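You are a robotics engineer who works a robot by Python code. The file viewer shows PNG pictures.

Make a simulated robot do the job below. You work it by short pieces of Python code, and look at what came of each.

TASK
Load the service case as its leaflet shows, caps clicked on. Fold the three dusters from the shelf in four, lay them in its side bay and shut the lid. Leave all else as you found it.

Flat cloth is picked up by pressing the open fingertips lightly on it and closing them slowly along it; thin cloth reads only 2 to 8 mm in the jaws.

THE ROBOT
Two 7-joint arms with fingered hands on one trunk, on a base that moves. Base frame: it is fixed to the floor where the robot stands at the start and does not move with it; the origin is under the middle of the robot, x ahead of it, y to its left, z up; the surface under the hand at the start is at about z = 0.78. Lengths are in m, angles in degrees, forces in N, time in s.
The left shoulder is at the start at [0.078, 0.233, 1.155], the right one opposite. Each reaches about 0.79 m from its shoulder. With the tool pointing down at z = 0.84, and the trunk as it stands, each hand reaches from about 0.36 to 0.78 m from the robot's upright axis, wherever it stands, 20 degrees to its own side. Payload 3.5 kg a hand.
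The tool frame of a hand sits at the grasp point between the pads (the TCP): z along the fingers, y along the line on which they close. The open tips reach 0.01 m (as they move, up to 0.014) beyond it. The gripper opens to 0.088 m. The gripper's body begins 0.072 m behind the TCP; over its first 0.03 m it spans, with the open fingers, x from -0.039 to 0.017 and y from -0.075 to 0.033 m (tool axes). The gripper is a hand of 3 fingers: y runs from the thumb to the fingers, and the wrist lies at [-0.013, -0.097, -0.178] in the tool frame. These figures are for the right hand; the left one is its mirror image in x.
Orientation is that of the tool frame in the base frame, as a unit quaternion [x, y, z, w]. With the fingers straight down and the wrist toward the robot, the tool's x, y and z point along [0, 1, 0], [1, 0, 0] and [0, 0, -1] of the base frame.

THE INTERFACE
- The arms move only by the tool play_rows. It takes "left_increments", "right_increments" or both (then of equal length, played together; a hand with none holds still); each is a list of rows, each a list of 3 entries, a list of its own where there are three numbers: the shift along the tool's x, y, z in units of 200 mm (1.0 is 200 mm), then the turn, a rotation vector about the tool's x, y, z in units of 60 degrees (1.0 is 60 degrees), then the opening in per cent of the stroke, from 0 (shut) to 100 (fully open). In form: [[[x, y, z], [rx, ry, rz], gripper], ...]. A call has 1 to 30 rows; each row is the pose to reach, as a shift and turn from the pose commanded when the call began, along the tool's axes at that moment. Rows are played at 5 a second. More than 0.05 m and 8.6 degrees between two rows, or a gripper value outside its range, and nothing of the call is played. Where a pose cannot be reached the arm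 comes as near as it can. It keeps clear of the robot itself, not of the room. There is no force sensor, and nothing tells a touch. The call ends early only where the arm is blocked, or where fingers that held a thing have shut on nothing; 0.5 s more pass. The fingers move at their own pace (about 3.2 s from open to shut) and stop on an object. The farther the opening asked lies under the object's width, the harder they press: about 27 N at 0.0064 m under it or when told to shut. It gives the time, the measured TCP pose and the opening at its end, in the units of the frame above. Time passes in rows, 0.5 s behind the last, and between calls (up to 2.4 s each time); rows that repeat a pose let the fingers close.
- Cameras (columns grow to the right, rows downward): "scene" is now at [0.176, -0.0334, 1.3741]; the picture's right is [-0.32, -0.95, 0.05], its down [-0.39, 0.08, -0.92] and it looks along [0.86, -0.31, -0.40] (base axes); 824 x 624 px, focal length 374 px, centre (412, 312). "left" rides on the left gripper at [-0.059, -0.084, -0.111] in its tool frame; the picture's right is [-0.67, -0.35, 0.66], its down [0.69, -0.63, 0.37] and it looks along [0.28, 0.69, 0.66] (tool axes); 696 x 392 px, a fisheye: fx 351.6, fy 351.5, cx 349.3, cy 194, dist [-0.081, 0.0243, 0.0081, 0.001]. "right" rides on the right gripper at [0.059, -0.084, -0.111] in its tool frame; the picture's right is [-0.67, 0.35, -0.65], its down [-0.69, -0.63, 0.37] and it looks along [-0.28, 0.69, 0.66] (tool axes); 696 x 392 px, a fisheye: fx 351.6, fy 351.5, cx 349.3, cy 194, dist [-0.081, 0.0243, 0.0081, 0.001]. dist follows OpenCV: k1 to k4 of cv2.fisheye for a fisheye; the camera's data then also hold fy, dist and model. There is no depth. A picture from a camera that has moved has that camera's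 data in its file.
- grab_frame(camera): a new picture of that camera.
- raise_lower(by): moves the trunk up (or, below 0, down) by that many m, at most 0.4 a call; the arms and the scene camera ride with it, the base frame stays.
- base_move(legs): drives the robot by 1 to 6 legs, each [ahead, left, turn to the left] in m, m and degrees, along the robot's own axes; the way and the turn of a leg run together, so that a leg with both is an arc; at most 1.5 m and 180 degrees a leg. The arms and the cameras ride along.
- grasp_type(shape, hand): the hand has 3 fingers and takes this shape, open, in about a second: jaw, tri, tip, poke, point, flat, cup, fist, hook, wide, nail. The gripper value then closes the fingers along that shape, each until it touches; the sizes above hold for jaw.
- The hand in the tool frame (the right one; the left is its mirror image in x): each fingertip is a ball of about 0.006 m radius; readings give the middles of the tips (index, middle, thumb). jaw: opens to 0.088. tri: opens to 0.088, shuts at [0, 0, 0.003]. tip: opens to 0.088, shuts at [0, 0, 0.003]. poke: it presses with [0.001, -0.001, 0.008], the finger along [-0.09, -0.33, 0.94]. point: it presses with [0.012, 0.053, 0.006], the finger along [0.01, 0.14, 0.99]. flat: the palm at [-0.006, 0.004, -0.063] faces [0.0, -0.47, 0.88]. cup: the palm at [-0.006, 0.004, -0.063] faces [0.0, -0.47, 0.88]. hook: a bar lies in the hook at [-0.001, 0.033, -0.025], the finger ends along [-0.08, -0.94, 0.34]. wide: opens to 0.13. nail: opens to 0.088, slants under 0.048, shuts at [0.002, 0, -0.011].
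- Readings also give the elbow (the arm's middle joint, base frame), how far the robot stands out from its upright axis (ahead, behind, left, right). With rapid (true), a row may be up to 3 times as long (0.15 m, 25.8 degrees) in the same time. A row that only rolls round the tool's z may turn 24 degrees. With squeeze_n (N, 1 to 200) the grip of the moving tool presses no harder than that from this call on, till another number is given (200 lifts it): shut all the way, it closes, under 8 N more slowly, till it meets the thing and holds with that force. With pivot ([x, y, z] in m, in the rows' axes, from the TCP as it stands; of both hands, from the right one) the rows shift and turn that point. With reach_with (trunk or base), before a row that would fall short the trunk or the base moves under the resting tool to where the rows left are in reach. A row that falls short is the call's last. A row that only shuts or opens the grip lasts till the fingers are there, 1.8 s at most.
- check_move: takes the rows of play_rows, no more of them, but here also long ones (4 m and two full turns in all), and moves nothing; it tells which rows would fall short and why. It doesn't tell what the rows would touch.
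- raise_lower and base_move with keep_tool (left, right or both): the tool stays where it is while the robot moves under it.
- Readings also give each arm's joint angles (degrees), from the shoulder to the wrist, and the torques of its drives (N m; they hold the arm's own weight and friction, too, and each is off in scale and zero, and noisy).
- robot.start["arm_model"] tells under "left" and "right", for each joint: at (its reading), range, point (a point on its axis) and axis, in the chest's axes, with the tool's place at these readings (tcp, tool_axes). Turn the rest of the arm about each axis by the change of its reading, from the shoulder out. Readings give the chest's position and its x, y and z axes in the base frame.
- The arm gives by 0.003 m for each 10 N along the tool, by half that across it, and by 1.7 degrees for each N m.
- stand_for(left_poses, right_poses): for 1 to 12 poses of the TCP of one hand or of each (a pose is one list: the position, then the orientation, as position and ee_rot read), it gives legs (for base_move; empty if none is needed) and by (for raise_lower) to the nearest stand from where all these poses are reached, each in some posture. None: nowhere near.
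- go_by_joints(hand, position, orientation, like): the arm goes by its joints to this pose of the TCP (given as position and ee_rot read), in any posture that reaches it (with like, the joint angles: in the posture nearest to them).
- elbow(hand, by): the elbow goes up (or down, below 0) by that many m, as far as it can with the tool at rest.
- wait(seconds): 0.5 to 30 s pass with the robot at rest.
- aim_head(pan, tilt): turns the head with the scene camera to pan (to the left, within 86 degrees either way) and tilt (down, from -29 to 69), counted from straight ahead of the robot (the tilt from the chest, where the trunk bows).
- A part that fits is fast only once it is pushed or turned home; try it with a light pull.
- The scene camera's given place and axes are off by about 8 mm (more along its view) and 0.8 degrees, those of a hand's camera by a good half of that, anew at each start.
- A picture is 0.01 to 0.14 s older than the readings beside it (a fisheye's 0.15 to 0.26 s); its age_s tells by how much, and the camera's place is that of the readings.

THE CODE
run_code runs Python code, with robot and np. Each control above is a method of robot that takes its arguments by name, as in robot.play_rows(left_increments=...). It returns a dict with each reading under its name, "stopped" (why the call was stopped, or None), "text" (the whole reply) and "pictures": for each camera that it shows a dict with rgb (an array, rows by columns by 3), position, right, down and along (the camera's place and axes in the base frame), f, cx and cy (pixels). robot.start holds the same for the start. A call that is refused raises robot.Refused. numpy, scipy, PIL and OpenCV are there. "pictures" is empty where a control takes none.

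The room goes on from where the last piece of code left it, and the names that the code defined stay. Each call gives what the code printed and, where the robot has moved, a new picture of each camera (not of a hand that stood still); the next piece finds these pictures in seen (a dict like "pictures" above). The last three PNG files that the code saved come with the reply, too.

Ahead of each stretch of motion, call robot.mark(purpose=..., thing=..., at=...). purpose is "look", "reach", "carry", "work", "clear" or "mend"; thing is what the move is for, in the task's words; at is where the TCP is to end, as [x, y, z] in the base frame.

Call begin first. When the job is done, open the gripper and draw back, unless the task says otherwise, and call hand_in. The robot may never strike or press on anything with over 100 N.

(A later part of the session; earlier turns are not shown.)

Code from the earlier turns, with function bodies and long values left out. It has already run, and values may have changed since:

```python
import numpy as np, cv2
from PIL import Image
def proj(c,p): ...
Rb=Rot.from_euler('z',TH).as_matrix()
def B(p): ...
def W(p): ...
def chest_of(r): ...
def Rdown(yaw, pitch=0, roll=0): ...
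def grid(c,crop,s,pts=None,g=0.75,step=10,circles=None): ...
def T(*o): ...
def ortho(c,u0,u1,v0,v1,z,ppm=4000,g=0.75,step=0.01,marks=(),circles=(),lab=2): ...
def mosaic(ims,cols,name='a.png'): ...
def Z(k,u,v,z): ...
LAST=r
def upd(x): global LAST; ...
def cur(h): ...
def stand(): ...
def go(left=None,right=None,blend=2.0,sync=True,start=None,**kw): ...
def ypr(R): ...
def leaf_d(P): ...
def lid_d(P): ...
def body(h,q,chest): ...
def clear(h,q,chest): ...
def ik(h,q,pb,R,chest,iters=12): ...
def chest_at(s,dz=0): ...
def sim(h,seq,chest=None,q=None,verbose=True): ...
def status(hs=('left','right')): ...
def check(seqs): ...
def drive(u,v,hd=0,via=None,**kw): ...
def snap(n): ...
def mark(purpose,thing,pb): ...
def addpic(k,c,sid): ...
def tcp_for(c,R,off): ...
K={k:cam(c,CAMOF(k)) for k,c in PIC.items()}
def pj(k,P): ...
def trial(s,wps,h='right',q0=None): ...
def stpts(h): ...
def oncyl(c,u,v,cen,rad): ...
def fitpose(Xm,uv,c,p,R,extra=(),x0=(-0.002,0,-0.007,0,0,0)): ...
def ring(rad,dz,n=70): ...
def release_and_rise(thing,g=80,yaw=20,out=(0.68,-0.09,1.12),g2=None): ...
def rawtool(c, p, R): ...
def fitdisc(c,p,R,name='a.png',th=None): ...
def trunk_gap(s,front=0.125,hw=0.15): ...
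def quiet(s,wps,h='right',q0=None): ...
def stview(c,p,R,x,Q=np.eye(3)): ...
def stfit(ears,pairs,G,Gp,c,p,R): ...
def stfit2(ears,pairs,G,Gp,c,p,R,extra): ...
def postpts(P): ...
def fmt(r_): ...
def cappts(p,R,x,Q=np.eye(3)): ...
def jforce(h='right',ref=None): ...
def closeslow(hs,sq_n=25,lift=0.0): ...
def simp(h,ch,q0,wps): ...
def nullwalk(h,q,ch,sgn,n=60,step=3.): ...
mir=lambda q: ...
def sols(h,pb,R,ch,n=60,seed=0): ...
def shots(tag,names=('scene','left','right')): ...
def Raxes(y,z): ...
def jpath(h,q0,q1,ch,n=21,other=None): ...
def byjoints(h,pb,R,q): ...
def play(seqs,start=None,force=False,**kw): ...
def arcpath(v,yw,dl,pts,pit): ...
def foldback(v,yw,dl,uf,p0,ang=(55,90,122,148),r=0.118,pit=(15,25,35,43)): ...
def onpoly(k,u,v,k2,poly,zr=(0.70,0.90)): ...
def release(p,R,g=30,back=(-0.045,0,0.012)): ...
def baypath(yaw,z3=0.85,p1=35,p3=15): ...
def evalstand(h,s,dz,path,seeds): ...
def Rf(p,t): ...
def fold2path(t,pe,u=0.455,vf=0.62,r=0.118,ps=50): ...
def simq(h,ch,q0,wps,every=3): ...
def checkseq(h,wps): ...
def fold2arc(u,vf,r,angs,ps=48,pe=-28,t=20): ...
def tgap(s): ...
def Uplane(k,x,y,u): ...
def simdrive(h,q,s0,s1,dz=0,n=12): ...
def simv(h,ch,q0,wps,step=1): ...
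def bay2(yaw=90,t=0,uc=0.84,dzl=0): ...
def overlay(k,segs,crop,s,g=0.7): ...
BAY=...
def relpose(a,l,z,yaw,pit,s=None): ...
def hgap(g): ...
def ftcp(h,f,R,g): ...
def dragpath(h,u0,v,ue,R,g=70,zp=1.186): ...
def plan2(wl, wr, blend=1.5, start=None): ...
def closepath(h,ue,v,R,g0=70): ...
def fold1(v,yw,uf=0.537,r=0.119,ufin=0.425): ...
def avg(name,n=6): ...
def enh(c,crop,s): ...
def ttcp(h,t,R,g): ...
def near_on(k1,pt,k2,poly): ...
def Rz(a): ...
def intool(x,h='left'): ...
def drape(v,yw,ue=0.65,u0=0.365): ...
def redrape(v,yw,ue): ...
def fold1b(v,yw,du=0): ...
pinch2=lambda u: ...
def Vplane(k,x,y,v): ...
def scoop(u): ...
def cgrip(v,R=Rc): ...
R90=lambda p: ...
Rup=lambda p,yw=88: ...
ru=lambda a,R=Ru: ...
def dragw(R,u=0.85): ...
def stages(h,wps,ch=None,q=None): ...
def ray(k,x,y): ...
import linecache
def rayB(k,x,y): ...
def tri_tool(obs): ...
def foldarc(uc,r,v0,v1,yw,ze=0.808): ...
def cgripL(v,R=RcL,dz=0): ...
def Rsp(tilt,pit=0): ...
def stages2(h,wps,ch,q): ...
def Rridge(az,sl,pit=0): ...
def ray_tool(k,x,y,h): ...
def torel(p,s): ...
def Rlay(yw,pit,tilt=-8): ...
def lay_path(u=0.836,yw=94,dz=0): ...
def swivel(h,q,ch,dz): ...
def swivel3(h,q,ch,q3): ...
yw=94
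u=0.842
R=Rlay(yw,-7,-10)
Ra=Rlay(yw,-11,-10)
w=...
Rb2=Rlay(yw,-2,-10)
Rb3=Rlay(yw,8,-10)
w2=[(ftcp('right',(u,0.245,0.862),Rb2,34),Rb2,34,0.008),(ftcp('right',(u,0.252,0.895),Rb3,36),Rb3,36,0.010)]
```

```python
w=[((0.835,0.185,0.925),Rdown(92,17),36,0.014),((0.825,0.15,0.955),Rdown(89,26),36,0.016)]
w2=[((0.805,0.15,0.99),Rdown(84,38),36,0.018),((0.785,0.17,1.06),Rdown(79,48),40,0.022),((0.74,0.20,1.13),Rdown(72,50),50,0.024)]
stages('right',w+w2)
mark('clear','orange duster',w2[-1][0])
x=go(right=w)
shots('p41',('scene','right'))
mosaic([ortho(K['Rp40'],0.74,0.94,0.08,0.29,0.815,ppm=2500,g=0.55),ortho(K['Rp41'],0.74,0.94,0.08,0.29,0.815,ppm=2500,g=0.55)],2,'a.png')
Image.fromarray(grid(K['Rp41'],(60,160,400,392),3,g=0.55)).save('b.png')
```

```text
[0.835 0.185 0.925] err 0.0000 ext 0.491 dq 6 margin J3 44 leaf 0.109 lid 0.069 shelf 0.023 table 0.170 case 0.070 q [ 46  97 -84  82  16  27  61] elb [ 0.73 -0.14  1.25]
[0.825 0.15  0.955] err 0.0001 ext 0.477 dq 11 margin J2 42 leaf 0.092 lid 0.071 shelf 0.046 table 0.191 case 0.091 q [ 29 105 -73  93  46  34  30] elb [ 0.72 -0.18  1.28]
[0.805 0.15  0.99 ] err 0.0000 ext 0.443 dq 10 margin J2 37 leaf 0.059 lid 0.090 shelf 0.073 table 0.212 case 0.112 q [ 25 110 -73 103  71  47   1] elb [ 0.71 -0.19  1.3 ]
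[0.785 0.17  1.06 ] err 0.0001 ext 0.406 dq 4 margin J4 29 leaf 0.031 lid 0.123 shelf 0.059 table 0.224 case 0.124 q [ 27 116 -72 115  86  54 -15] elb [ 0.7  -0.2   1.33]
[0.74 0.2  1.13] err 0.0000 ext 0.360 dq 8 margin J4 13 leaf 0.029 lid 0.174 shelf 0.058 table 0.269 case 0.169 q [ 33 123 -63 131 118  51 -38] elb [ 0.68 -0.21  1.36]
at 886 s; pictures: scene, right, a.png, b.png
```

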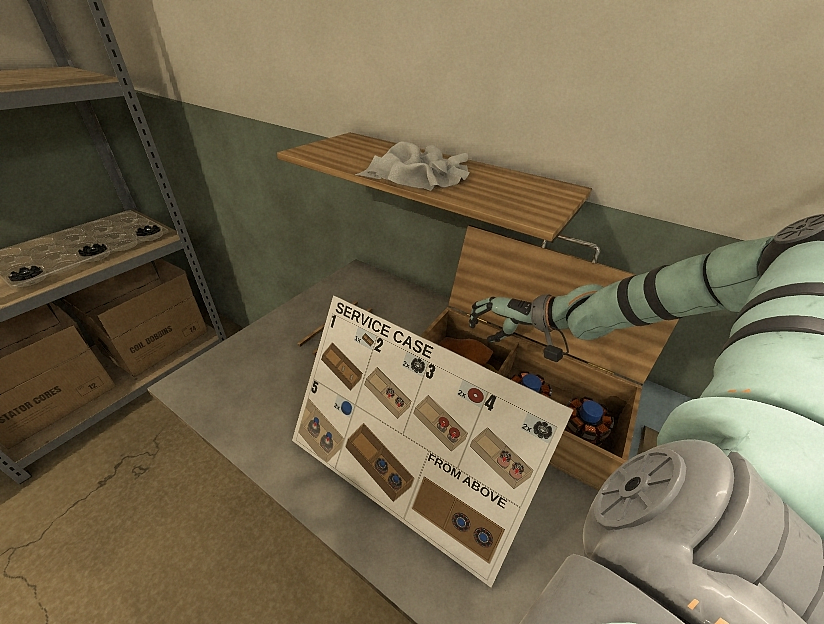

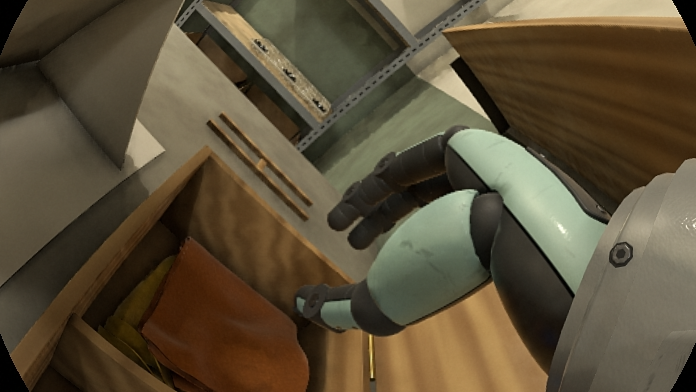

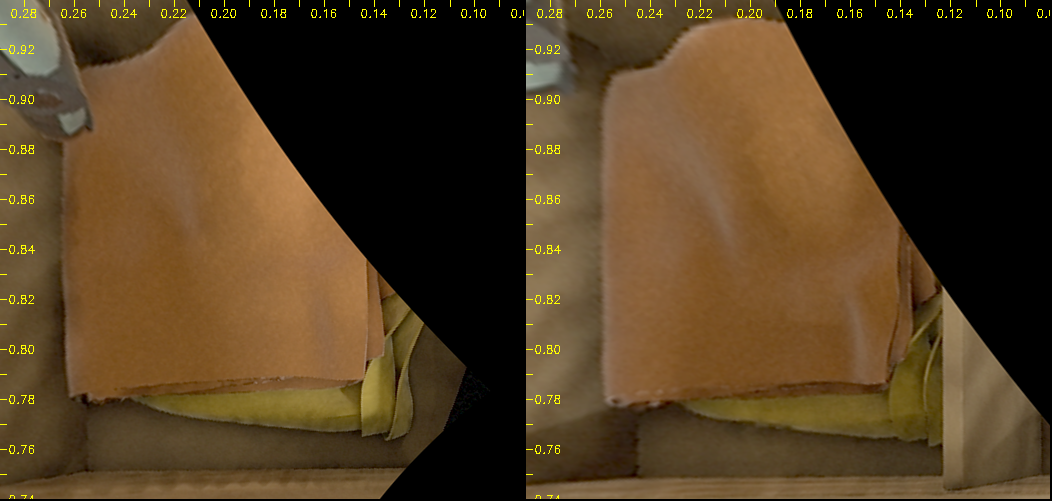

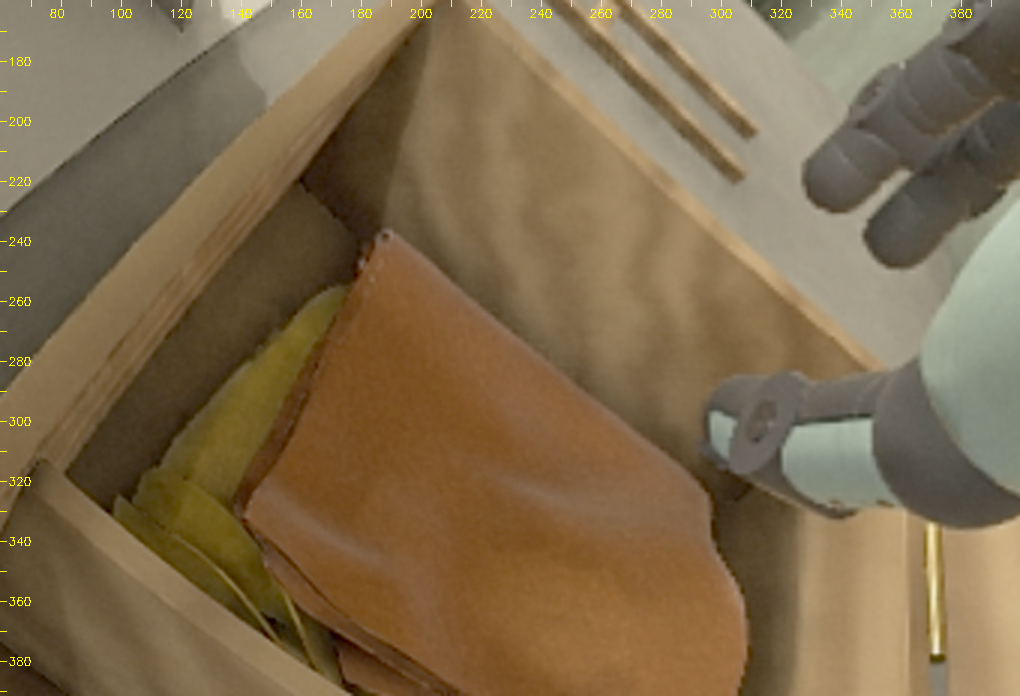

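```python
print('y1',T(('Rp39',82,244),('Rp40',43,283),('Rp41',112,315),('Rp1',175,288)))
print('y2',T(('Rp39',67,255),('Rp40',27,293),('Rp41',99,325),('Rp1',158,302)))
print('o corner',T(('Rp40',76,320),('Rp41',142,331)))
print('o spine',T(('Rp40',198,176),('Rp41',189,236)))
print('hump',near_on('Cp41',(475,339),'Rp41',[(296,325),(297,340),(308,365),(307,390)]))
print('far corner',near_on('Cp40',(493,351),'Rp41',[(296,325),(297,340),(308,365),(307,390),(290,420),(270,440)]))
mosaic([grid(K['Rp39'],(40,220,200,392),4,g=0.5),grid(K['Rp40'],(0,250,160,392),4,g=0.5)],2,'a.png')
for k in ('Rp39','Rp40','Rp41','Rp1'): print(k,B(np.array(K[k]['position'])))
```

```text
y1 (array([0.765 , 0.1455, 0.8057]), array([0.0006, 0.0011, 0.0011, 0.0014]))
y2 (array([0.7624, 0.1358, 0.798 ]), array([0.0002, 0.0011, 0.0014, 0.0014]))
o corner (array([0.7879, 0.1453, 0.8185]), array([0.0009, 0.0009]))
o spine (array([0.7807, 0.2702, 0.8036]), array([0.0008, 0.0008]))
hump (np.float64(0.0023), array([0.9084, 0.1904, 0.8458]), array([308., 365.]))
far corner (np.float64(0.0001), array([0.8987, 0.1406, 0.8458]), array([295.1, 411. ]))
Rp39 [0.7664 0.1425 0.972 ]
Rp40 [0.7734 0.1265 0.9858]
Rp41 [0.7624 0.0243 1.0207]
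Rp1 [0.7469 0.0765 0.9694]
at 886 s; pictures: a.png
```

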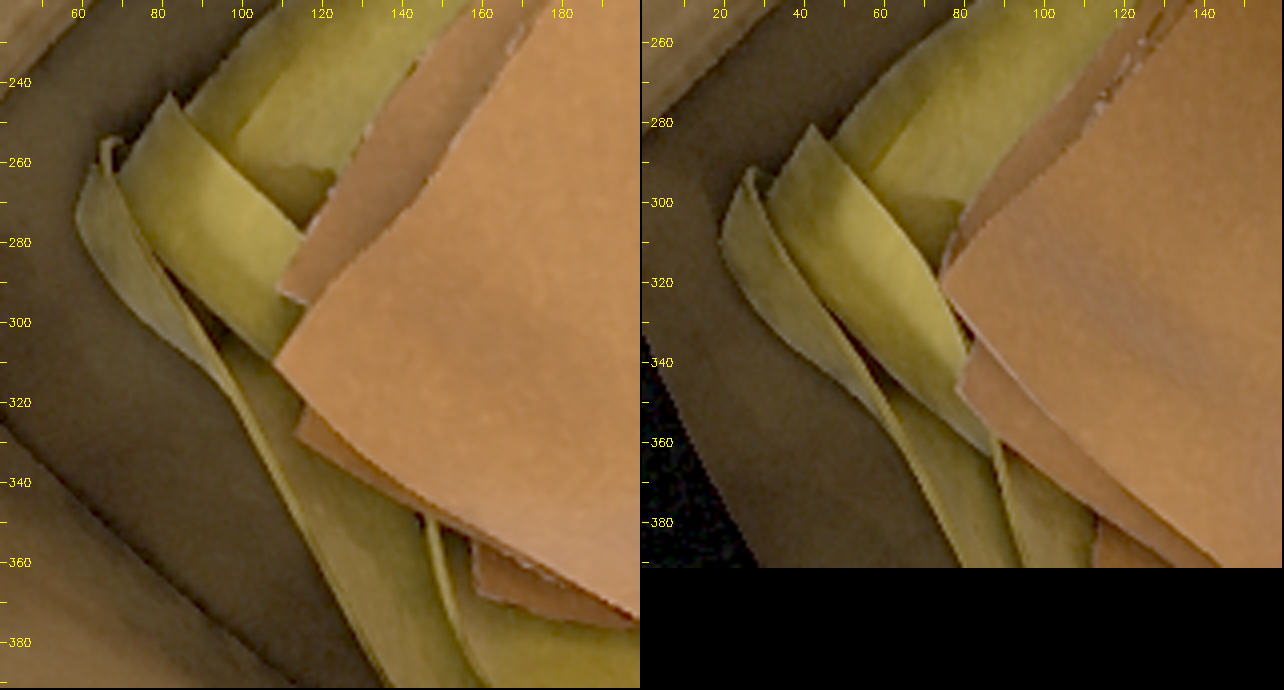

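```python
acc=[]
for i in range(5):
    acc.append(robot.grab_frame(camera='scene')['pictures']['scene']['rgb'].astype(float))
c=dict(K['Cp41']);c['rgb']=np.mean(acc,0).astype(np.uint8)
Image.fromarray(grid(c,(435,320,525,385),12,g=0.45)).save('a.png')
```

```text
at 886 s; pictures: a.png
```

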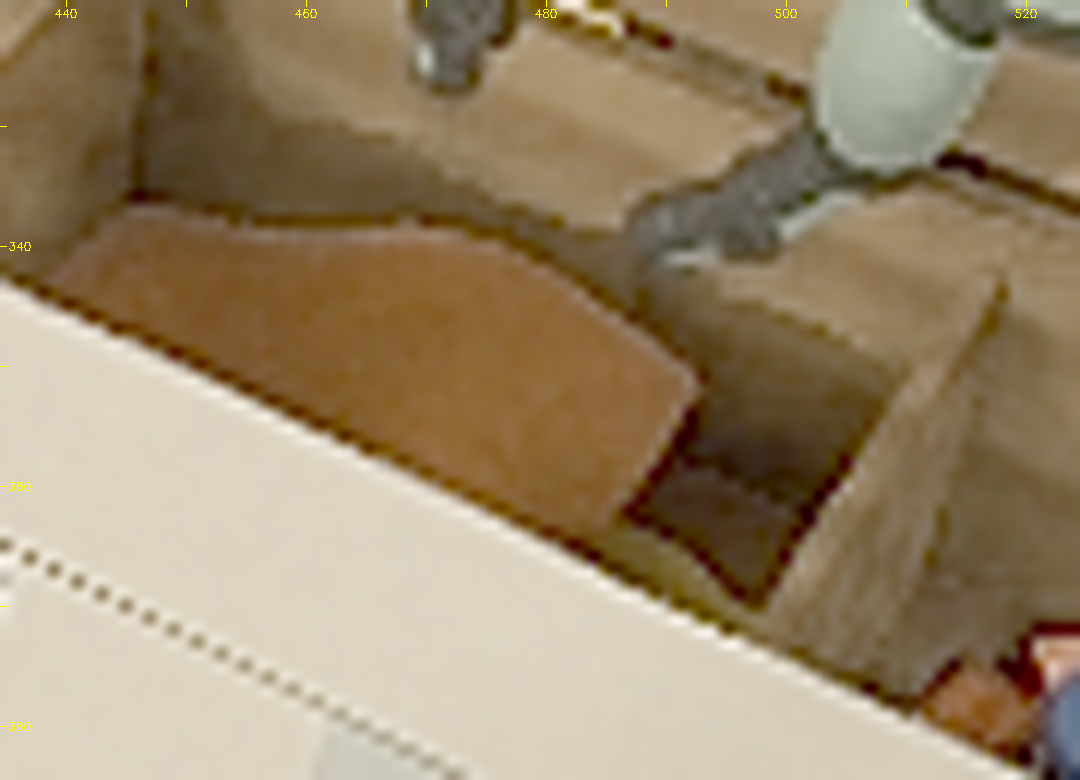

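```python
for Pq,yq,pq in [((0.85,0.07,0.94),85,12),((0.85,0.06,0.93),75,14),((0.84,0.08,0.93),66,14)]:
    R=Rdown(yq,pq);M=Rb.T@R;cam=np.array(Pq)+M@[0.059,-0.084,-0.111]
    c=dict(K['Rp41']);p0,R0=cur('right');Mx=R@R0.T
    c['position']=W(cam);c['right']=Mx@np.array(c['right']);c['down']=Mx@np.array(c['down']);c['along']=Mx@np.array(c['along'])
    print(Pq,yq,np.round(cam,3),np.round(proj(c,W(np.array([[0.9,0.14,0.82],[0.85,0.135,0.815]])))),simp('right',chest_of(LAST),LAST['right_joint angles'],[(Pq,R,36,0.02)])[1])
```

```text
(0.85, 0.07, 0.94) 85 [ 0.782 -0.03   1.031] [[295. 284.]
 [243. 256.]] err 0.0001 ext 0.447 dq 5 margin J2 35 leaf 0.090 lid 0.077 shelf 0.073 table 0.208 case 0.108 q [ 27 112 -77  93  30  30  50] elb [ 0.71 -0.2   1.3 ]
(0.85, 0.06, 0.93) 75 [ 0.765 -0.029  1.017] [[290. 260.]
 [236. 238.]] err 0.0001 ext 0.442 dq 3 margin J2 34 leaf 0.089 lid 0.082 shelf 0.075 table 0.196 case 0.096 q [ 24 113 -78  99  62  25  26] elb [ 0.71 -0.2   1.31]
(0.84, 0.08, 0.93) 66 [0.742 0.005 1.017] [[289. 271.]
 [233. 259.]] err 0.0001 ext 0.440 dq 16 margin J2 34 leaf 0.071 lid 0.092 shelf 0.075 table 0.196 case 0.096 q [ 26 113 -76 105 106  19  -8] elb [ 0.71 -0.2   1.31]
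at 886 s; pictures: none, as the robot has not moved
```

```python
mark('look','orange duster',(0.845,0.065,0.935))
x=go(right=[((0.845,0.065,0.935),Rdown(82,14),60,0.016)])
shots('p42',('scene','right'))
Image.fromarray(grid(K['Rp42'],(130,150,390,350),4,g=0.5)).save('a.png')
```

```text
Traceback (most recent call last):
  File "code407", line 4, in <module>
    shots('p42',('scene','right'))
    ~~~~~^^^^^^^^^^^^^^^^^^^^^^^^^
  File "code143", line 3, in shots
    addpic({'scene':'C','left':'L','right':'R'}[n]+tag,robot.grab_frame(camera=n)['pictures'][n],tag)
    ~~~~~~^^^^^^^^^^^^^^^^^^^^^^^^^^^^^^^^^^^^^^^^^^^^^^^^^^^^^^^^^^^^^^^^^^^^^^^^^^^^^^^^^^^^^^^^^^^
  File "code19", line 3, in addpic
    PIC[k]=c;STAND[k]=sid;K[k]=cam(c,CAMOF(k))
                               ~~~^^^^^^^^^^^^
TypeError: 'numpy.ndarray' object is not callable
at 888 s; pictures: scene, right
```

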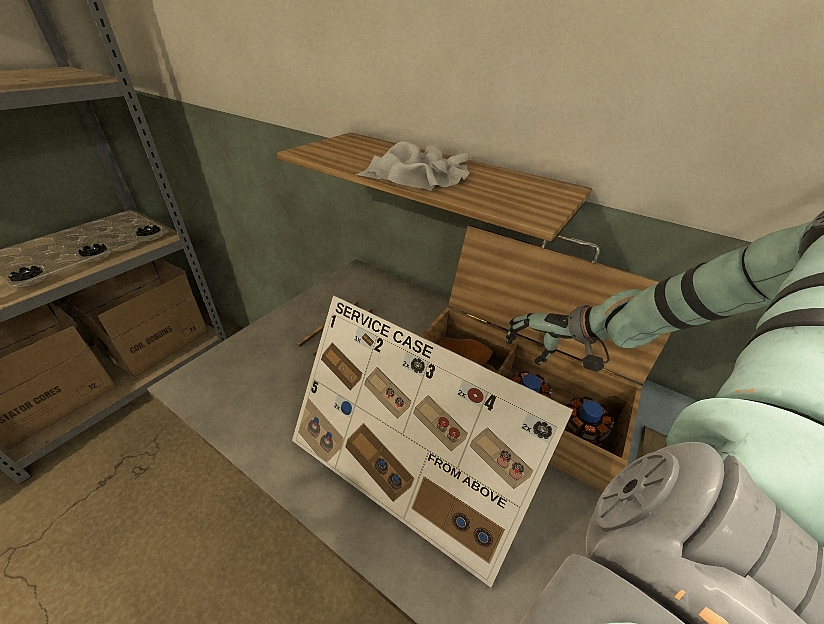

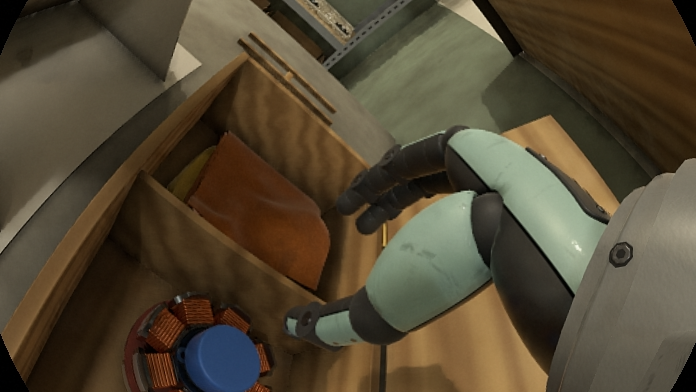

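```python
def restore(name):
    import ast
    best=None
    for fn in list(linecache.cache):
        if fn.startswith('code') and fn[4:].isdigit():
            src=''.join(linecache.getlines(fn))
            try: tree=ast.parse(src)
            except Exception: continue
            for n in tree.body:
                if isinstance(n,ast.FunctionDef) and n.name==name and (best is None or int(fn[4:])>=best[0]): best=(int(fn[4:]),ast.get_source_segment(src,n))
    print(best);exec(best[1],globals())
restore('cam')
shots('p42',('scene','right'))
Image.fromarray(grid(K['Rp42'],(140,110,370,320),5,g=0.5)).save('a.png')
```

```text
(12, 'def cam(c,name): return corr(c,CAL[name])')
at 888 s; pictures: a.png
```

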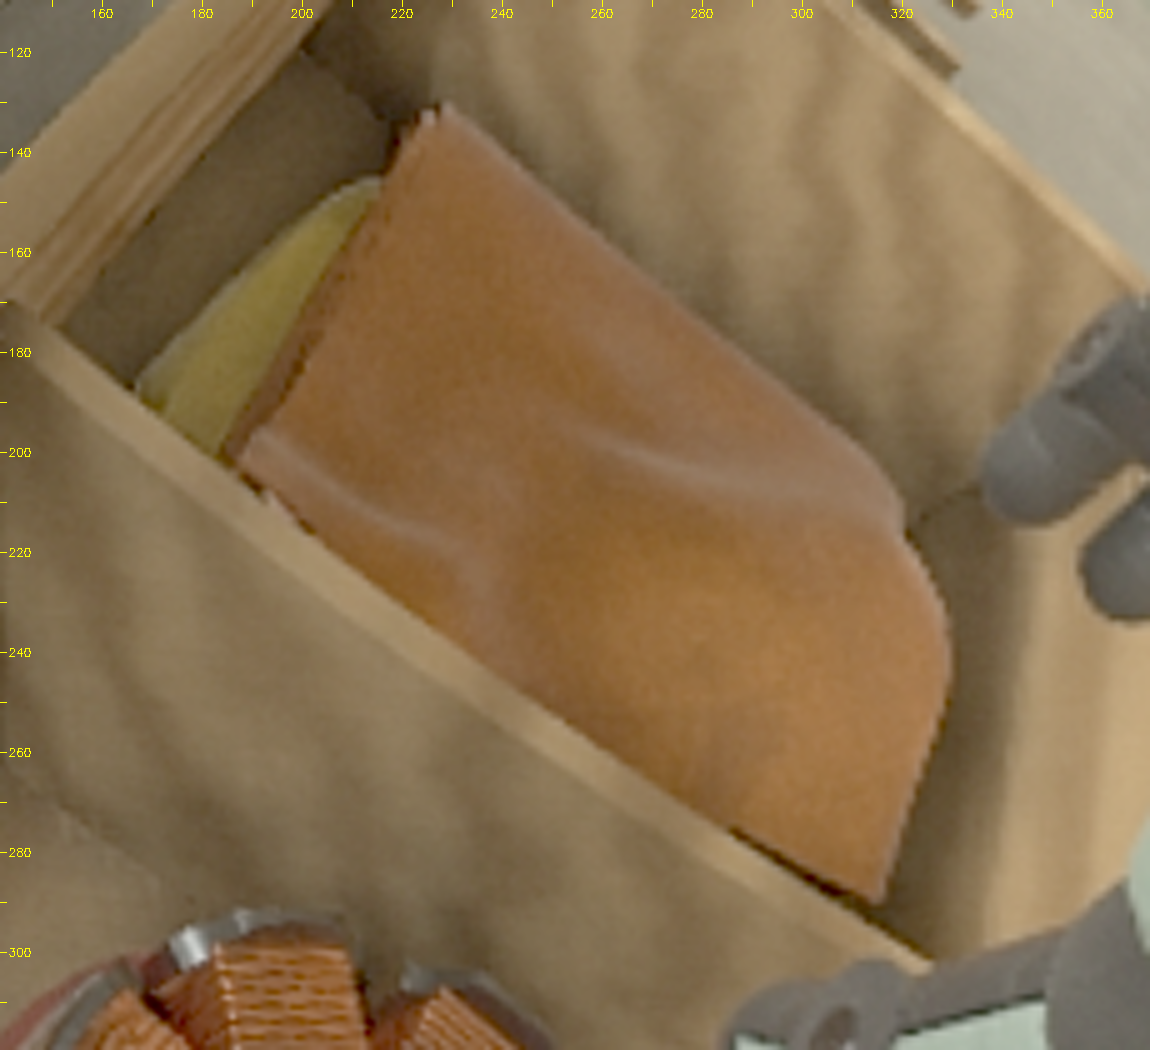

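```python
print('corner',T(('Rp42',315,290),('Cp41',493,351)),'hump',T(('Rp42',329,240),('Rp41',308,365)))
def vcam(h,Pq,R,key):
    m=1 if h=='right' else -1
    c_=dict(K[key]);p0,R0=CAMPOSE;Mx=R@R0.T
    c_['position']=W(Pq)+Mx@(np.array(c_['position'])-W(p0))
    for k_ in ('right','down','along'): c_[k_]=Mx@np.array(c_[k_])
    return c_
CAMPOSE=cur('right')
for Pq,yq,pq in [((0.875,0.20,0.885),85,35),((0.885,0.19,0.885),72,30),((0.89,0.17,0.885),60,28),((0.88,0.21,0.88),90,38)]:
    c_=vcam('right',np.array(Pq),Rdown(yq,pq),'Rp42')
    print(Pq,yq,pq,np.round(B(c_['position']),3),np.round(proj(c_,W(np.array([[0.9,0.14,0.835],[0.9,0.16,0.805],[0.85,0.135,0.815]])))).tolist(),simp('right',chest_of(LAST),LAST['right_joint angles'],[(Pq,Rdown(yq,pq),36,0.02)])[1])
```

```text
corner (array([0.924 , 0.1463, 0.8191]), array([0.0021, 0.0021])) hump (array([0.9324, 0.2189, 0.813 ]), array([0.0001, 0.0001]))
(0.875, 0.2, 0.885) 85 35 [0.804 0.071 0.93 ] [[307.0, 439.0], [263.0, 424.0], [174.0, 418.0]] err 0.0002 ext 0.527 dq 5 margin J2 35 leaf 0.090 lid 0.021 shelf 0.109 table 0.123 case 0.023 q [ 30  83 -73  65  44  44  26] elb [ 0.73 -0.13  1.17]
(0.885, 0.19, 0.885) 72 30 [0.788 0.084 0.941] [[301.0, 408.0], [256.0, 392.0], [181.0, 407.0]] err 0.0001 ext 0.497 dq 5 margin J2 35 leaf 0.091 lid 0.041 shelf 0.105 table 0.134 case 0.034 q [ 27  88 -69  76  76  27   8] elb [ 0.73 -0.15  1.19]
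(0.89, 0.17, 0.885) 60 28 [0.775 0.088 0.946] [[294.0, 366.0], [249.0, 353.0], [187.0, 380.0]] err 0.0002 ext 0.470 dq 12 margin J2 35 leaf 0.084 lid 0.048 shelf 0.106 table 0.138 case 0.038 q [ 30  91 -74  86 115  30 -24] elb [ 0.73 -0.15  1.21]
(0.88, 0.21, 0.88) 90 38 [0.821 0.073 0.918] [[304.0, 453.0], [256.0, 439.0], [151.0, 420.0]] err 0.0001 ext 0.553 dq 7 margin J2 35 leaf 0.073 lid -0.003 shelf 0.110 table 0.111 case 0.011 q [ 32  77 -75  52  32  55  30] elb [ 0.72 -0.11  1.15]
at 888 s; pictures: none, as the robot has not moved
```

```python
pR42=[(308,200),(318,211),(321,217),(327,229),(330,241),(326,256),(320,273),(316,289)]
pR41=[(285,315),(296,325),(297,340),(305,355),(309,370),(307,391)]
for q in [(446,336.5),(452,337.5),(458,338.5),(465,338.5),(471,338.5),(476,340),(482,343.5),(488,347.5),(493,351.5)]:
    r=near_on('Cp41',q,'Rp42',pR42);r2=near_on('Cp41',q,'Rp41',pR41);print(q,round(r[0],4),r[1],round(r2[0],4),r2[1], 'on wall',Uplane('Cp41',*q,0.925))
print('floor corner',Z('Cp41',446,335,0.79),Z('Rp42',322,213,0.79),Z('Rp42',200,120,0.79),'back floor line',Z('Cp41',494,358,0.79),Z('Cp41',502,362,0.79))
print('near edge',[near_on('Cp41',q,'Rp42',[(316,289),(285,275),(260,260)]) for q in [(490,356),(485,363)]])
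```

```text
(446, 336.5) 0.0 [0.9526 0.2847 0.7737] 0.0001 [1.0256 0.3172 0.7017] on wall [0.925  0.2724 0.8009]
(452, 337.5) 0.0 [0.9414 0.2626 0.7903] 0.0 [0.9956 0.2853 0.7374] on wall [0.925  0.2557 0.8063]
(458, 338.5) 0.0 [0.9302 0.2414 0.8067] 0.0 [0.9591 0.2528 0.7786] on wall [0.925  0.2394 0.8117]
(465, 338.5) 0.0006 [0.9374 0.2258 0.8087] 0.0013 [0.938  0.226  0.8072] on wall [0.925  0.2212 0.8214]
(471, 338.5) 0.0019 [0.9274 0.207  0.8246] 0.0023 [0.9266 0.2066 0.8249] on wall [0.925  0.2061 0.8295]
(476, 340) 0.0013 [0.9144 0.1897 0.8397] 0.0014 [0.9056 0.1867 0.8478] on wall [0.925  0.1931 0.8316]
(482, 343.5) 0.0 [0.881  0.1637 0.8702] 0.0 [0.8418 0.152  0.9072] on wall [0.925  0.1768 0.8289]
(488, 347.5) 0.0 [0.8519 0.1405 0.8941] 0.0017 [0.8235 0.133  0.9232] on wall [0.925  0.1605 0.8248]
(493, 351.5) 0.0 [0.9172 0.1446 0.8268] 0.0051 [0.8142 0.1193 0.932 ] on wall [0.925  0.1466 0.8194]
floor corner [0.9411 0.2801 0.79  ] [0.9327 0.279  0.79  ] [0.7506 0.2675 0.79  ] back floor line [0.9361 0.1432 0.79  ] [0.9348 0.1218 0.79  ]
near edge [(np.float64(0.0001), array([0.9124, 0.1478, 0.8141]), array([304.375, 283.75 ])), (np.float64(0.0001), array([0.8919, 0.1502, 0.8065]), array([281.875, 273.125]))]
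at 888 s; pictures: none, as the robot has not moved
```

```python
w=[((0.87,0.13,0.915),Rlay(70,16,-5),40,0.016),((0.888,0.175,0.885),Rlay(62,20,-5),40,0.014)]
stages('right',w)
mark('work','orange duster',(0.895,0.19,0.82))
x=go(right=w)
shots('p43',('scene','right'))
status(('right',))
Image.fromarray(grid(K['Rp43'],(100,150,400,392),4,g=0.5)).save('a.png')
```

```text
[0.87  0.13  0.915] err 0.0002 ext 0.442 dq 15 margin J2 35 leaf 0.098 lid 0.071 shelf 0.081 table 0.179 case 0.079 q [ 29 103 -73  94 104  15 -12] elb [ 0.72 -0.18  1.26]
[0.888 0.175 0.885] err 0.0002 ext 0.468 dq 6 margin J5 35 leaf 0.089 lid 0.052 shelf 0.081 table 0.144 case 0.044 q [ 37  92 -79  86 129  23 -37] elb [ 0.73 -0.14  1.22]
t 891.0 stand [ 0.1843 -0.0919 73.4   ] travel [-0.292, 0.163] out [0.55, 0.26, 0.54, 0.62]
right [0.8872 0.1746 0.8843] ypr [63.9 22.1 -5. ] gap 0.0345 elbow [ 0.7282 -0.1456  1.223 ] q [35.8, 93.0, -78.4, 87.4, 130.0, 23.0, -38.3]
   tips [[0.0051, 0.0225, 0.0026], [-0.0099, 0.0237, 0.0042], [-0.0003, -0.0237, 0.0035]] {'leaf': 0.088, 'lid': 0.055, 'shelf': 0.094, 'table': 0.146, 'case': 0.046}
at 891 s; pictures: scene, right, a.png
```

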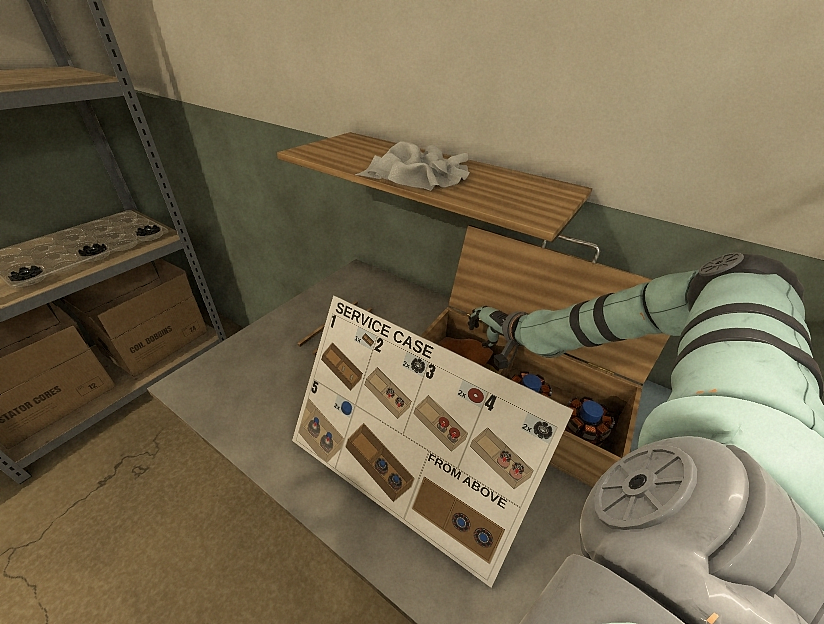

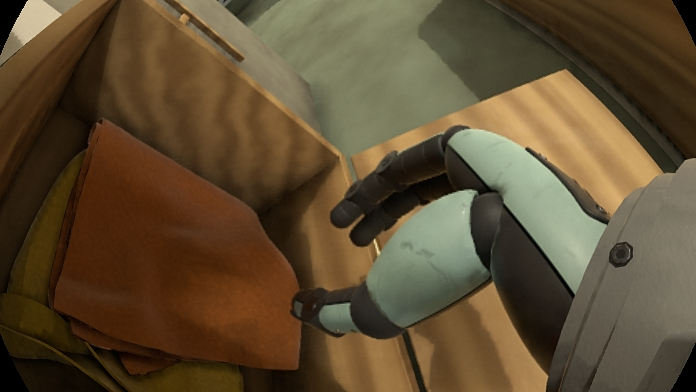

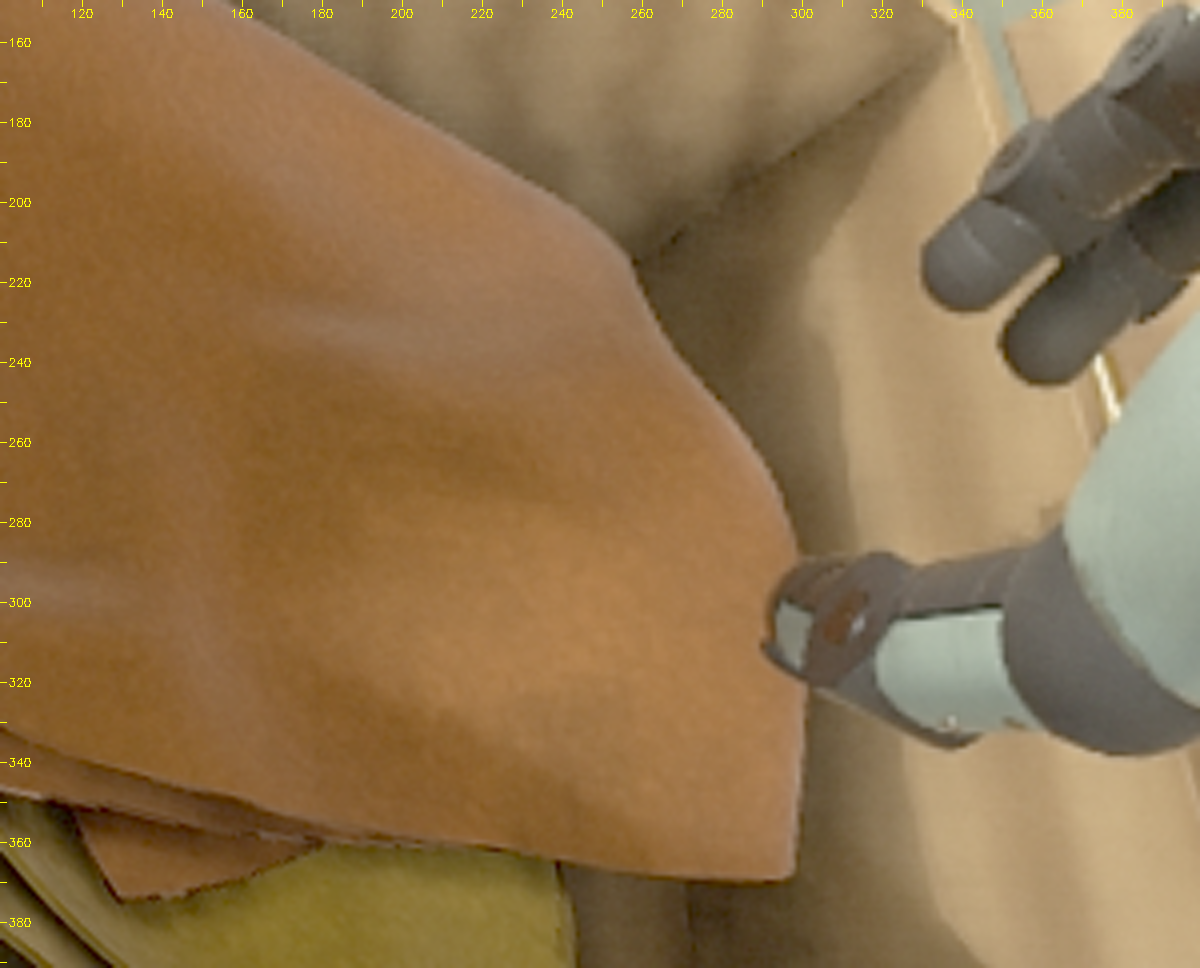

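```python
print('corner',T(('Rp42',315,290),('Cp41',493,351),('Rp43',298,369)))
SS=np.array([0.20,0.40,0.])
ch=chest_of(LAST);q0=np.array(LAST['right_joint angles'])
for w in ([((0.85,0.15,0.94),Rdown(64,26),50,0.02),((0.79,0.14,1.03),Rdown(62,36),60,0.022),((0.735,0.15,1.11),Rdown(66,44),70,0.024)],
          [((0.85,0.15,0.94),Rdown(70,26),50,0.02),((0.80,0.16,1.03),Rdown(74,42),60,0.022),((0.745,0.2,1.11),Rdown(72,50),70,0.024)]):
    q,o=stages2('right',w,ch,q0);print('\n'.join(o))
    print(simdrive('right',q,stand(),SS,0.13))
    ch2=chest_at(SS,0.13)
    q,o=stages2('right',[((0.68,0.15,1.27),Rdown(10,48),70,0.02),((0.79,0.335,1.23),Rdown(15,48),70,0.02),((0.88,0.335,1.165),Rdown(15,48),70,0.02)],ch2,q);print('\n'.join(o));print()
ql=np.array(LAST['left_joint angles']);print(simdrive('left',ql,stand(),SS,0.13))
q,o=stages2('left',[((0.72,0.55,1.25),Rdown(-10,46),70,0.02),((0.79,0.47,1.23),Rdown(-15,48),70,0.02),((0.88,0.47,1.165),Rdown(-15,48),70,0.02)],ch2,ql);print('\n'.join(o))
```

```text
corner (array([0.9228, 0.1448, 0.8206]), array([0.002 , 0.0025, 0.0013]))
err 0.0001 ext 0.461 dq 4 margin J5 35 leaf 0.076 lid 0.058 shelf 0.086 table 0.149 case 0.049 q [ 31 105 -75 102 119  29 -27] elb [ 0.72 -0.18  1.27]
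err 0.0001 ext 0.409 dq 5 margin J4 19 leaf 0.009 lid 0.104 shelf 0.079 table 0.199 case 0.099 q [ 31 119 -75 125 124  48 -40] elb [ 0.69 -0.21  1.34]
err 0.0002 ext 0.317 dq 3 margin J4 5 leaf 0.010 lid 0.191 shelf 0.078 table 0.269 case 0.177 q [ 35 130 -71 139 123  54 -42] elb [ 0.66 -0.23  1.38]
({'leaf': 0.192, 'lid': 0.31, 'shelf': 0.137, 'table': 0.456, 'case': 0.364, 'cloth-leaf': 0.074, 'trunk': 0.041}, array([ 0.589, -0.059,  1.24 ]))
err 0.0001 ext 0.261 dq 5 margin J4 1 leaf 0.235 lid 0.421 shelf 0.245 table 0.457 case 0.418 q [ 48  92 -53 140 156  60 -95] elb [ 0.33 -0.13  1.38]
err 0.0001 ext 0.381 dq 5 margin J4 4 leaf 0.171 lid 0.307 shelf 0.128 table 0.435 case 0.356 q [  65   48  -64  111  153   69 -114] elb [0.49 0.01 1.28]
err 0.0001 ext 0.482 dq 5 margin J5 11 leaf 0.109 lid 0.198 shelf 0.017 table 0.370 case 0.273 q [  63   36  -63   82  150   46 -102] elb [0.51 0.06 1.24]

err 0.0001 ext 0.461 dq 8 margin J5 36 leaf 0.085 lid 0.057 shelf 0.084 table 0.149 case 0.049 q [ 26 104 -71  98 100  26  -9] elb [ 0.72 -0.18  1.27]
err 0.0001 ext 0.424 dq 5 margin J4 30 leaf 0.031 lid 0.097 shelf 0.069 table 0.199 case 0.099 q [ 25 115 -70 114  95  48 -18] elb [ 0.7  -0.2   1.32]
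err 0.0001 ext 0.364 dq 4 margin J4 15 leaf 0.021 lid 0.167 shelf 0.066 table 0.255 case 0.158 q [ 31 120 -64 129 115  53 -38] elb [ 0.69 -0.2   1.34]
({'leaf': 0.172, 'lid': 0.292, 'shelf': 0.119, 'table': 0.438, 'case': 0.34, 'cloth-leaf': 0.075, 'trunk': 0.041}, array([ 0.64 , -0.054,  1.24 ]))
err 0.0001 ext 0.305 dq 6 margin J4 4 leaf 0.217 lid 0.421 shelf 0.245 table 0.439 case 0.403 q [ 48  92 -53 140 156  60 -95] elb [ 0.33 -0.13  1.38]
err 0.0001 ext 0.381 dq 5 margin J4 4 leaf 0.171 lid 0.307 shelf 0.128 table 0.435 case 0.356 q [  65   47  -63  111  153   69 -114] elb [0.49 0.01 1.28]
err 0.0001 ext 0.482 dq 5 margin J5 11 leaf 0.109 lid 0.198 shelf 0.017 table 0.370 case 0.273 q [  63   36  -63   82  150   46 -102] elb [0.51 0.06 1.24]

({'leaf': 0.232, 'lid': 0.475, 'shelf': 0.176, 'table': 0.39, 'case': 0.434, 'cloth-leaf': 0.221, 'trunk': 0.041}, array([0.717, 0.589, 1.183]))
err 0.0000 ext 0.305 dq 2 margin J4 12 leaf 0.233 lid 0.473 shelf 0.177 table 0.384 case 0.435 q [ 40  52 -35 132  21 -78  85] elb [0.42 0.84 1.21]
err 0.0001 ext 0.380 dq 4 margin J4 13 leaf 0.184 lid 0.372 shelf 0.128 table 0.364 case 0.384 q [ 50  39 -44 111  10 -65  82] elb [0.47 0.78 1.2 ]
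err 0.0001 ext 0.479 dq 5 margin J4 34 leaf 0.142 lid 0.286 shelf 0.017 table 0.360 case 0.314 q [ 54  32 -48  83  -6 -42  84] elb [0.49 0.73 1.2 ]
at 891 s; pictures: none, as the robot has not moved
```

```python
w=[((0.855,0.13,0.94),Rdown(72,22),50,0.02),((0.815,0.04,1.0),Rdown(78,24),60,0.022),((0.795,0.0,1.03),Rdown(78,28),70,0.022)]
q=stages('right',w)
print(simp('right',chest_at(stand(),0.13),q,[((0.795,0.0,1.16),None,70,0.02)])[1])
print(simdrive('right',q,stand(),SS,0.13))
mark('clear','orange duster',w[-1][0])
x=go(right=w)
q=LAST['right_joint angles']
for dz in (0,0.065,0.13): print({k:round(float(v),3) for k,v in clear('right',q,chest_at(stand(),dz)).items()})
print(simdrive('right',q,stand(),SS,0.13))
status()
```

```text
[0.855 0.13  0.94 ] err 0.0001 ext 0.462 dq 13 margin J5 36 leaf 0.090 lid 0.057 shelf 0.082 table 0.150 case 0.050 q [ 24 107 -69  97  86  22   6] elb [ 0.72 -0.19  1.28]
[0.815 0.04  1.   ] err 0.0001 ext 0.429 dq 4 margin J2 21 leaf 0.063 lid 0.088 shelf 0.083 table 0.202 case 0.102 q [ 17 126 -78 111  67  46  11] elb [ 0.67 -0.21  1.37]
[0.795 0.    1.03 ] err 0.0001 ext 0.377 dq 5 margin J2 14 leaf 0.063 lid 0.137 shelf 0.108 table 0.260 case 0.160 q [ 16 133 -87 117  63  61   5] elb [ 0.65 -0.21  1.4 ]
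err 0.0001 ext 0.356 dq 0 margin J2 14 leaf 0.170 lid 0.208 shelf 0.126 table 0.413 case 0.313 q [ 16 133 -87 117  63  61   5] elb [ 0.65 -0.21  1.53]
({'leaf': 0.17, 'lid': 0.208, 'shelf': 0.126, 'table': 0.413, 'case': 0.313, 'cloth-leaf': 0.082, 'trunk': 0.041}, array([ 0.463, -0.159,  1.16 ]))
{'leaf': 0.078, 'lid': 0.163, 'shelf': 0.136, 'table': 0.284, 'case': 0.184}
{'leaf': 0.118, 'lid': 0.183, 'shelf': 0.123, 'table': 0.349, 'case': 0.249}
{'leaf': 0.172, 'lid': 0.21, 'shelf': 0.13, 'table': 0.414, 'case': 0.314}
({'leaf': 0.172, 'lid': 0.21, 'shelf': 0.13, 'table': 0.414, 'case': 0.314, 'cloth-leaf': 0.082, 'trunk': 0.041}, array([ 0.459, -0.159,  1.162]))
t 894.2 stand [ 0.1843 -0.0919 73.4   ] travel [-0.292, 0.163] out [0.55, 0.26, 0.54, 0.64]
left [0.1523 0.4603 1.0505] ypr [65.  37.7  0.1] gap 0.0306 elbow [-0.2097  0.2189  1.079 ] q [33.3, 57.2, -35.5, 128.6, 22.1, -71.8, 84.9]
   tips [[-0.0049, 0.0205, 0.0038], [0.0091, 0.0227, 0.0022], [0.0001, -0.0219, 0.0029]] {'leaf': 0.435, 'lid': 0.789, 'shelf': 0.678, 'table': 0.377, 'case': 0.599}
right [ 0.7957 -0.0001  1.0303] ypr [78.3 28.4 -0.2] gap 0.0625 elbow [ 0.6493 -0.216   1.398 ] q [18.6, 133.6, -88.6, 117.0, 61.6, 61.1, 4.9]
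   tips [[0.0053, 0.0363, 0.0033], [-0.0098, 0.0363, 0.003], [0.0002, -0.0366, 0.0038]] {'leaf': 0.078, 'lid': 0.163, 'shelf': 0.136, 'table': 0.284, 'case': 0.184}
at 894 s; pictures: scene, right
```

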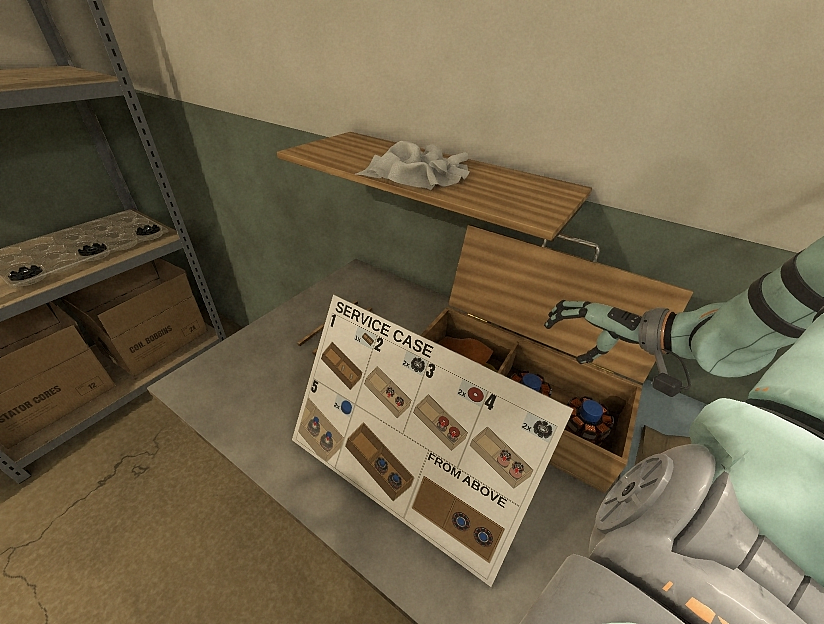

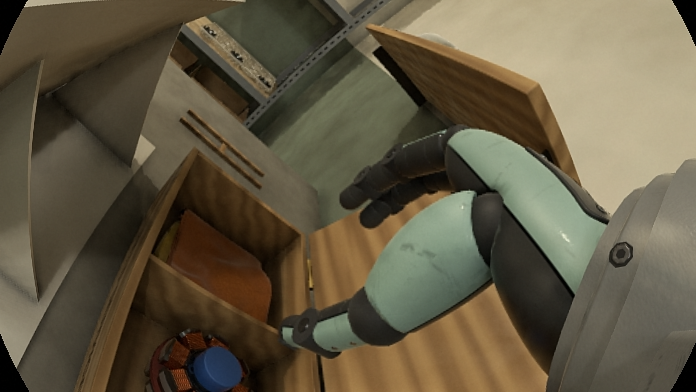

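```python
mark('reach','gray duster',(0.87,0.40,1.19))
upd(robot.raise_lower(by=0.13))
x=drive(*SS);print(x['stopped'])
upd(robot.aim_head(pan=0,tilt=33))
status()
shots('g0',('scene','left'))
Image.fromarray(ortho(K['Cg0'],0.80,1.12,0.24,0.58,1.183,ppm=3000,g=0.8)).save('a.png')
Image.fromarray(grid(K['Cg0'],(320,180,520,340),5,g=0.9)).save('b.png')
```

```text
None
t 901.5 stand [0.1985 0.3946 0.8   ] travel [-0.422, 0.033] out [0.55, 0.25, 0.46, 0.64]
left [0.7158 0.592  1.1808] ypr [-7.6 37.9  0.1] gap 0.0306 elbow [0.3392 0.786  1.119 ] q [20.5, 33.0, -17.1, 122.9, 25.2, -70.7, 53.8]
   tips [[-0.0049, 0.0205, 0.0038], [0.0091, 0.0227, 0.0022], [0.0001, -0.0219, 0.0029]] {'leaf': 0.234, 'lid': 0.48, 'shelf': 0.18, 'table': 0.29, 'case': 0.436}
right [ 0.4688 -0.1596  1.1597] ypr [ 5.6 28.3 -0.1] gap 0.0625 elbow [ 0.205  -0.0898  1.525 ] q [10.7, 131.1, -80.7, 115.6, 65.1, 57.3, 5.8]
   tips [[0.0053, 0.0363, 0.0033], [-0.0098, 0.0363, 0.003], [0.0002, -0.0366, 0.0038]] {'leaf': 0.3, 'lid': 0.57, 'shelf': 0.48, 'table': 0.413, 'case': 0.448}
at 902 s; pictures: scene, right, left, a.png, b.png
```

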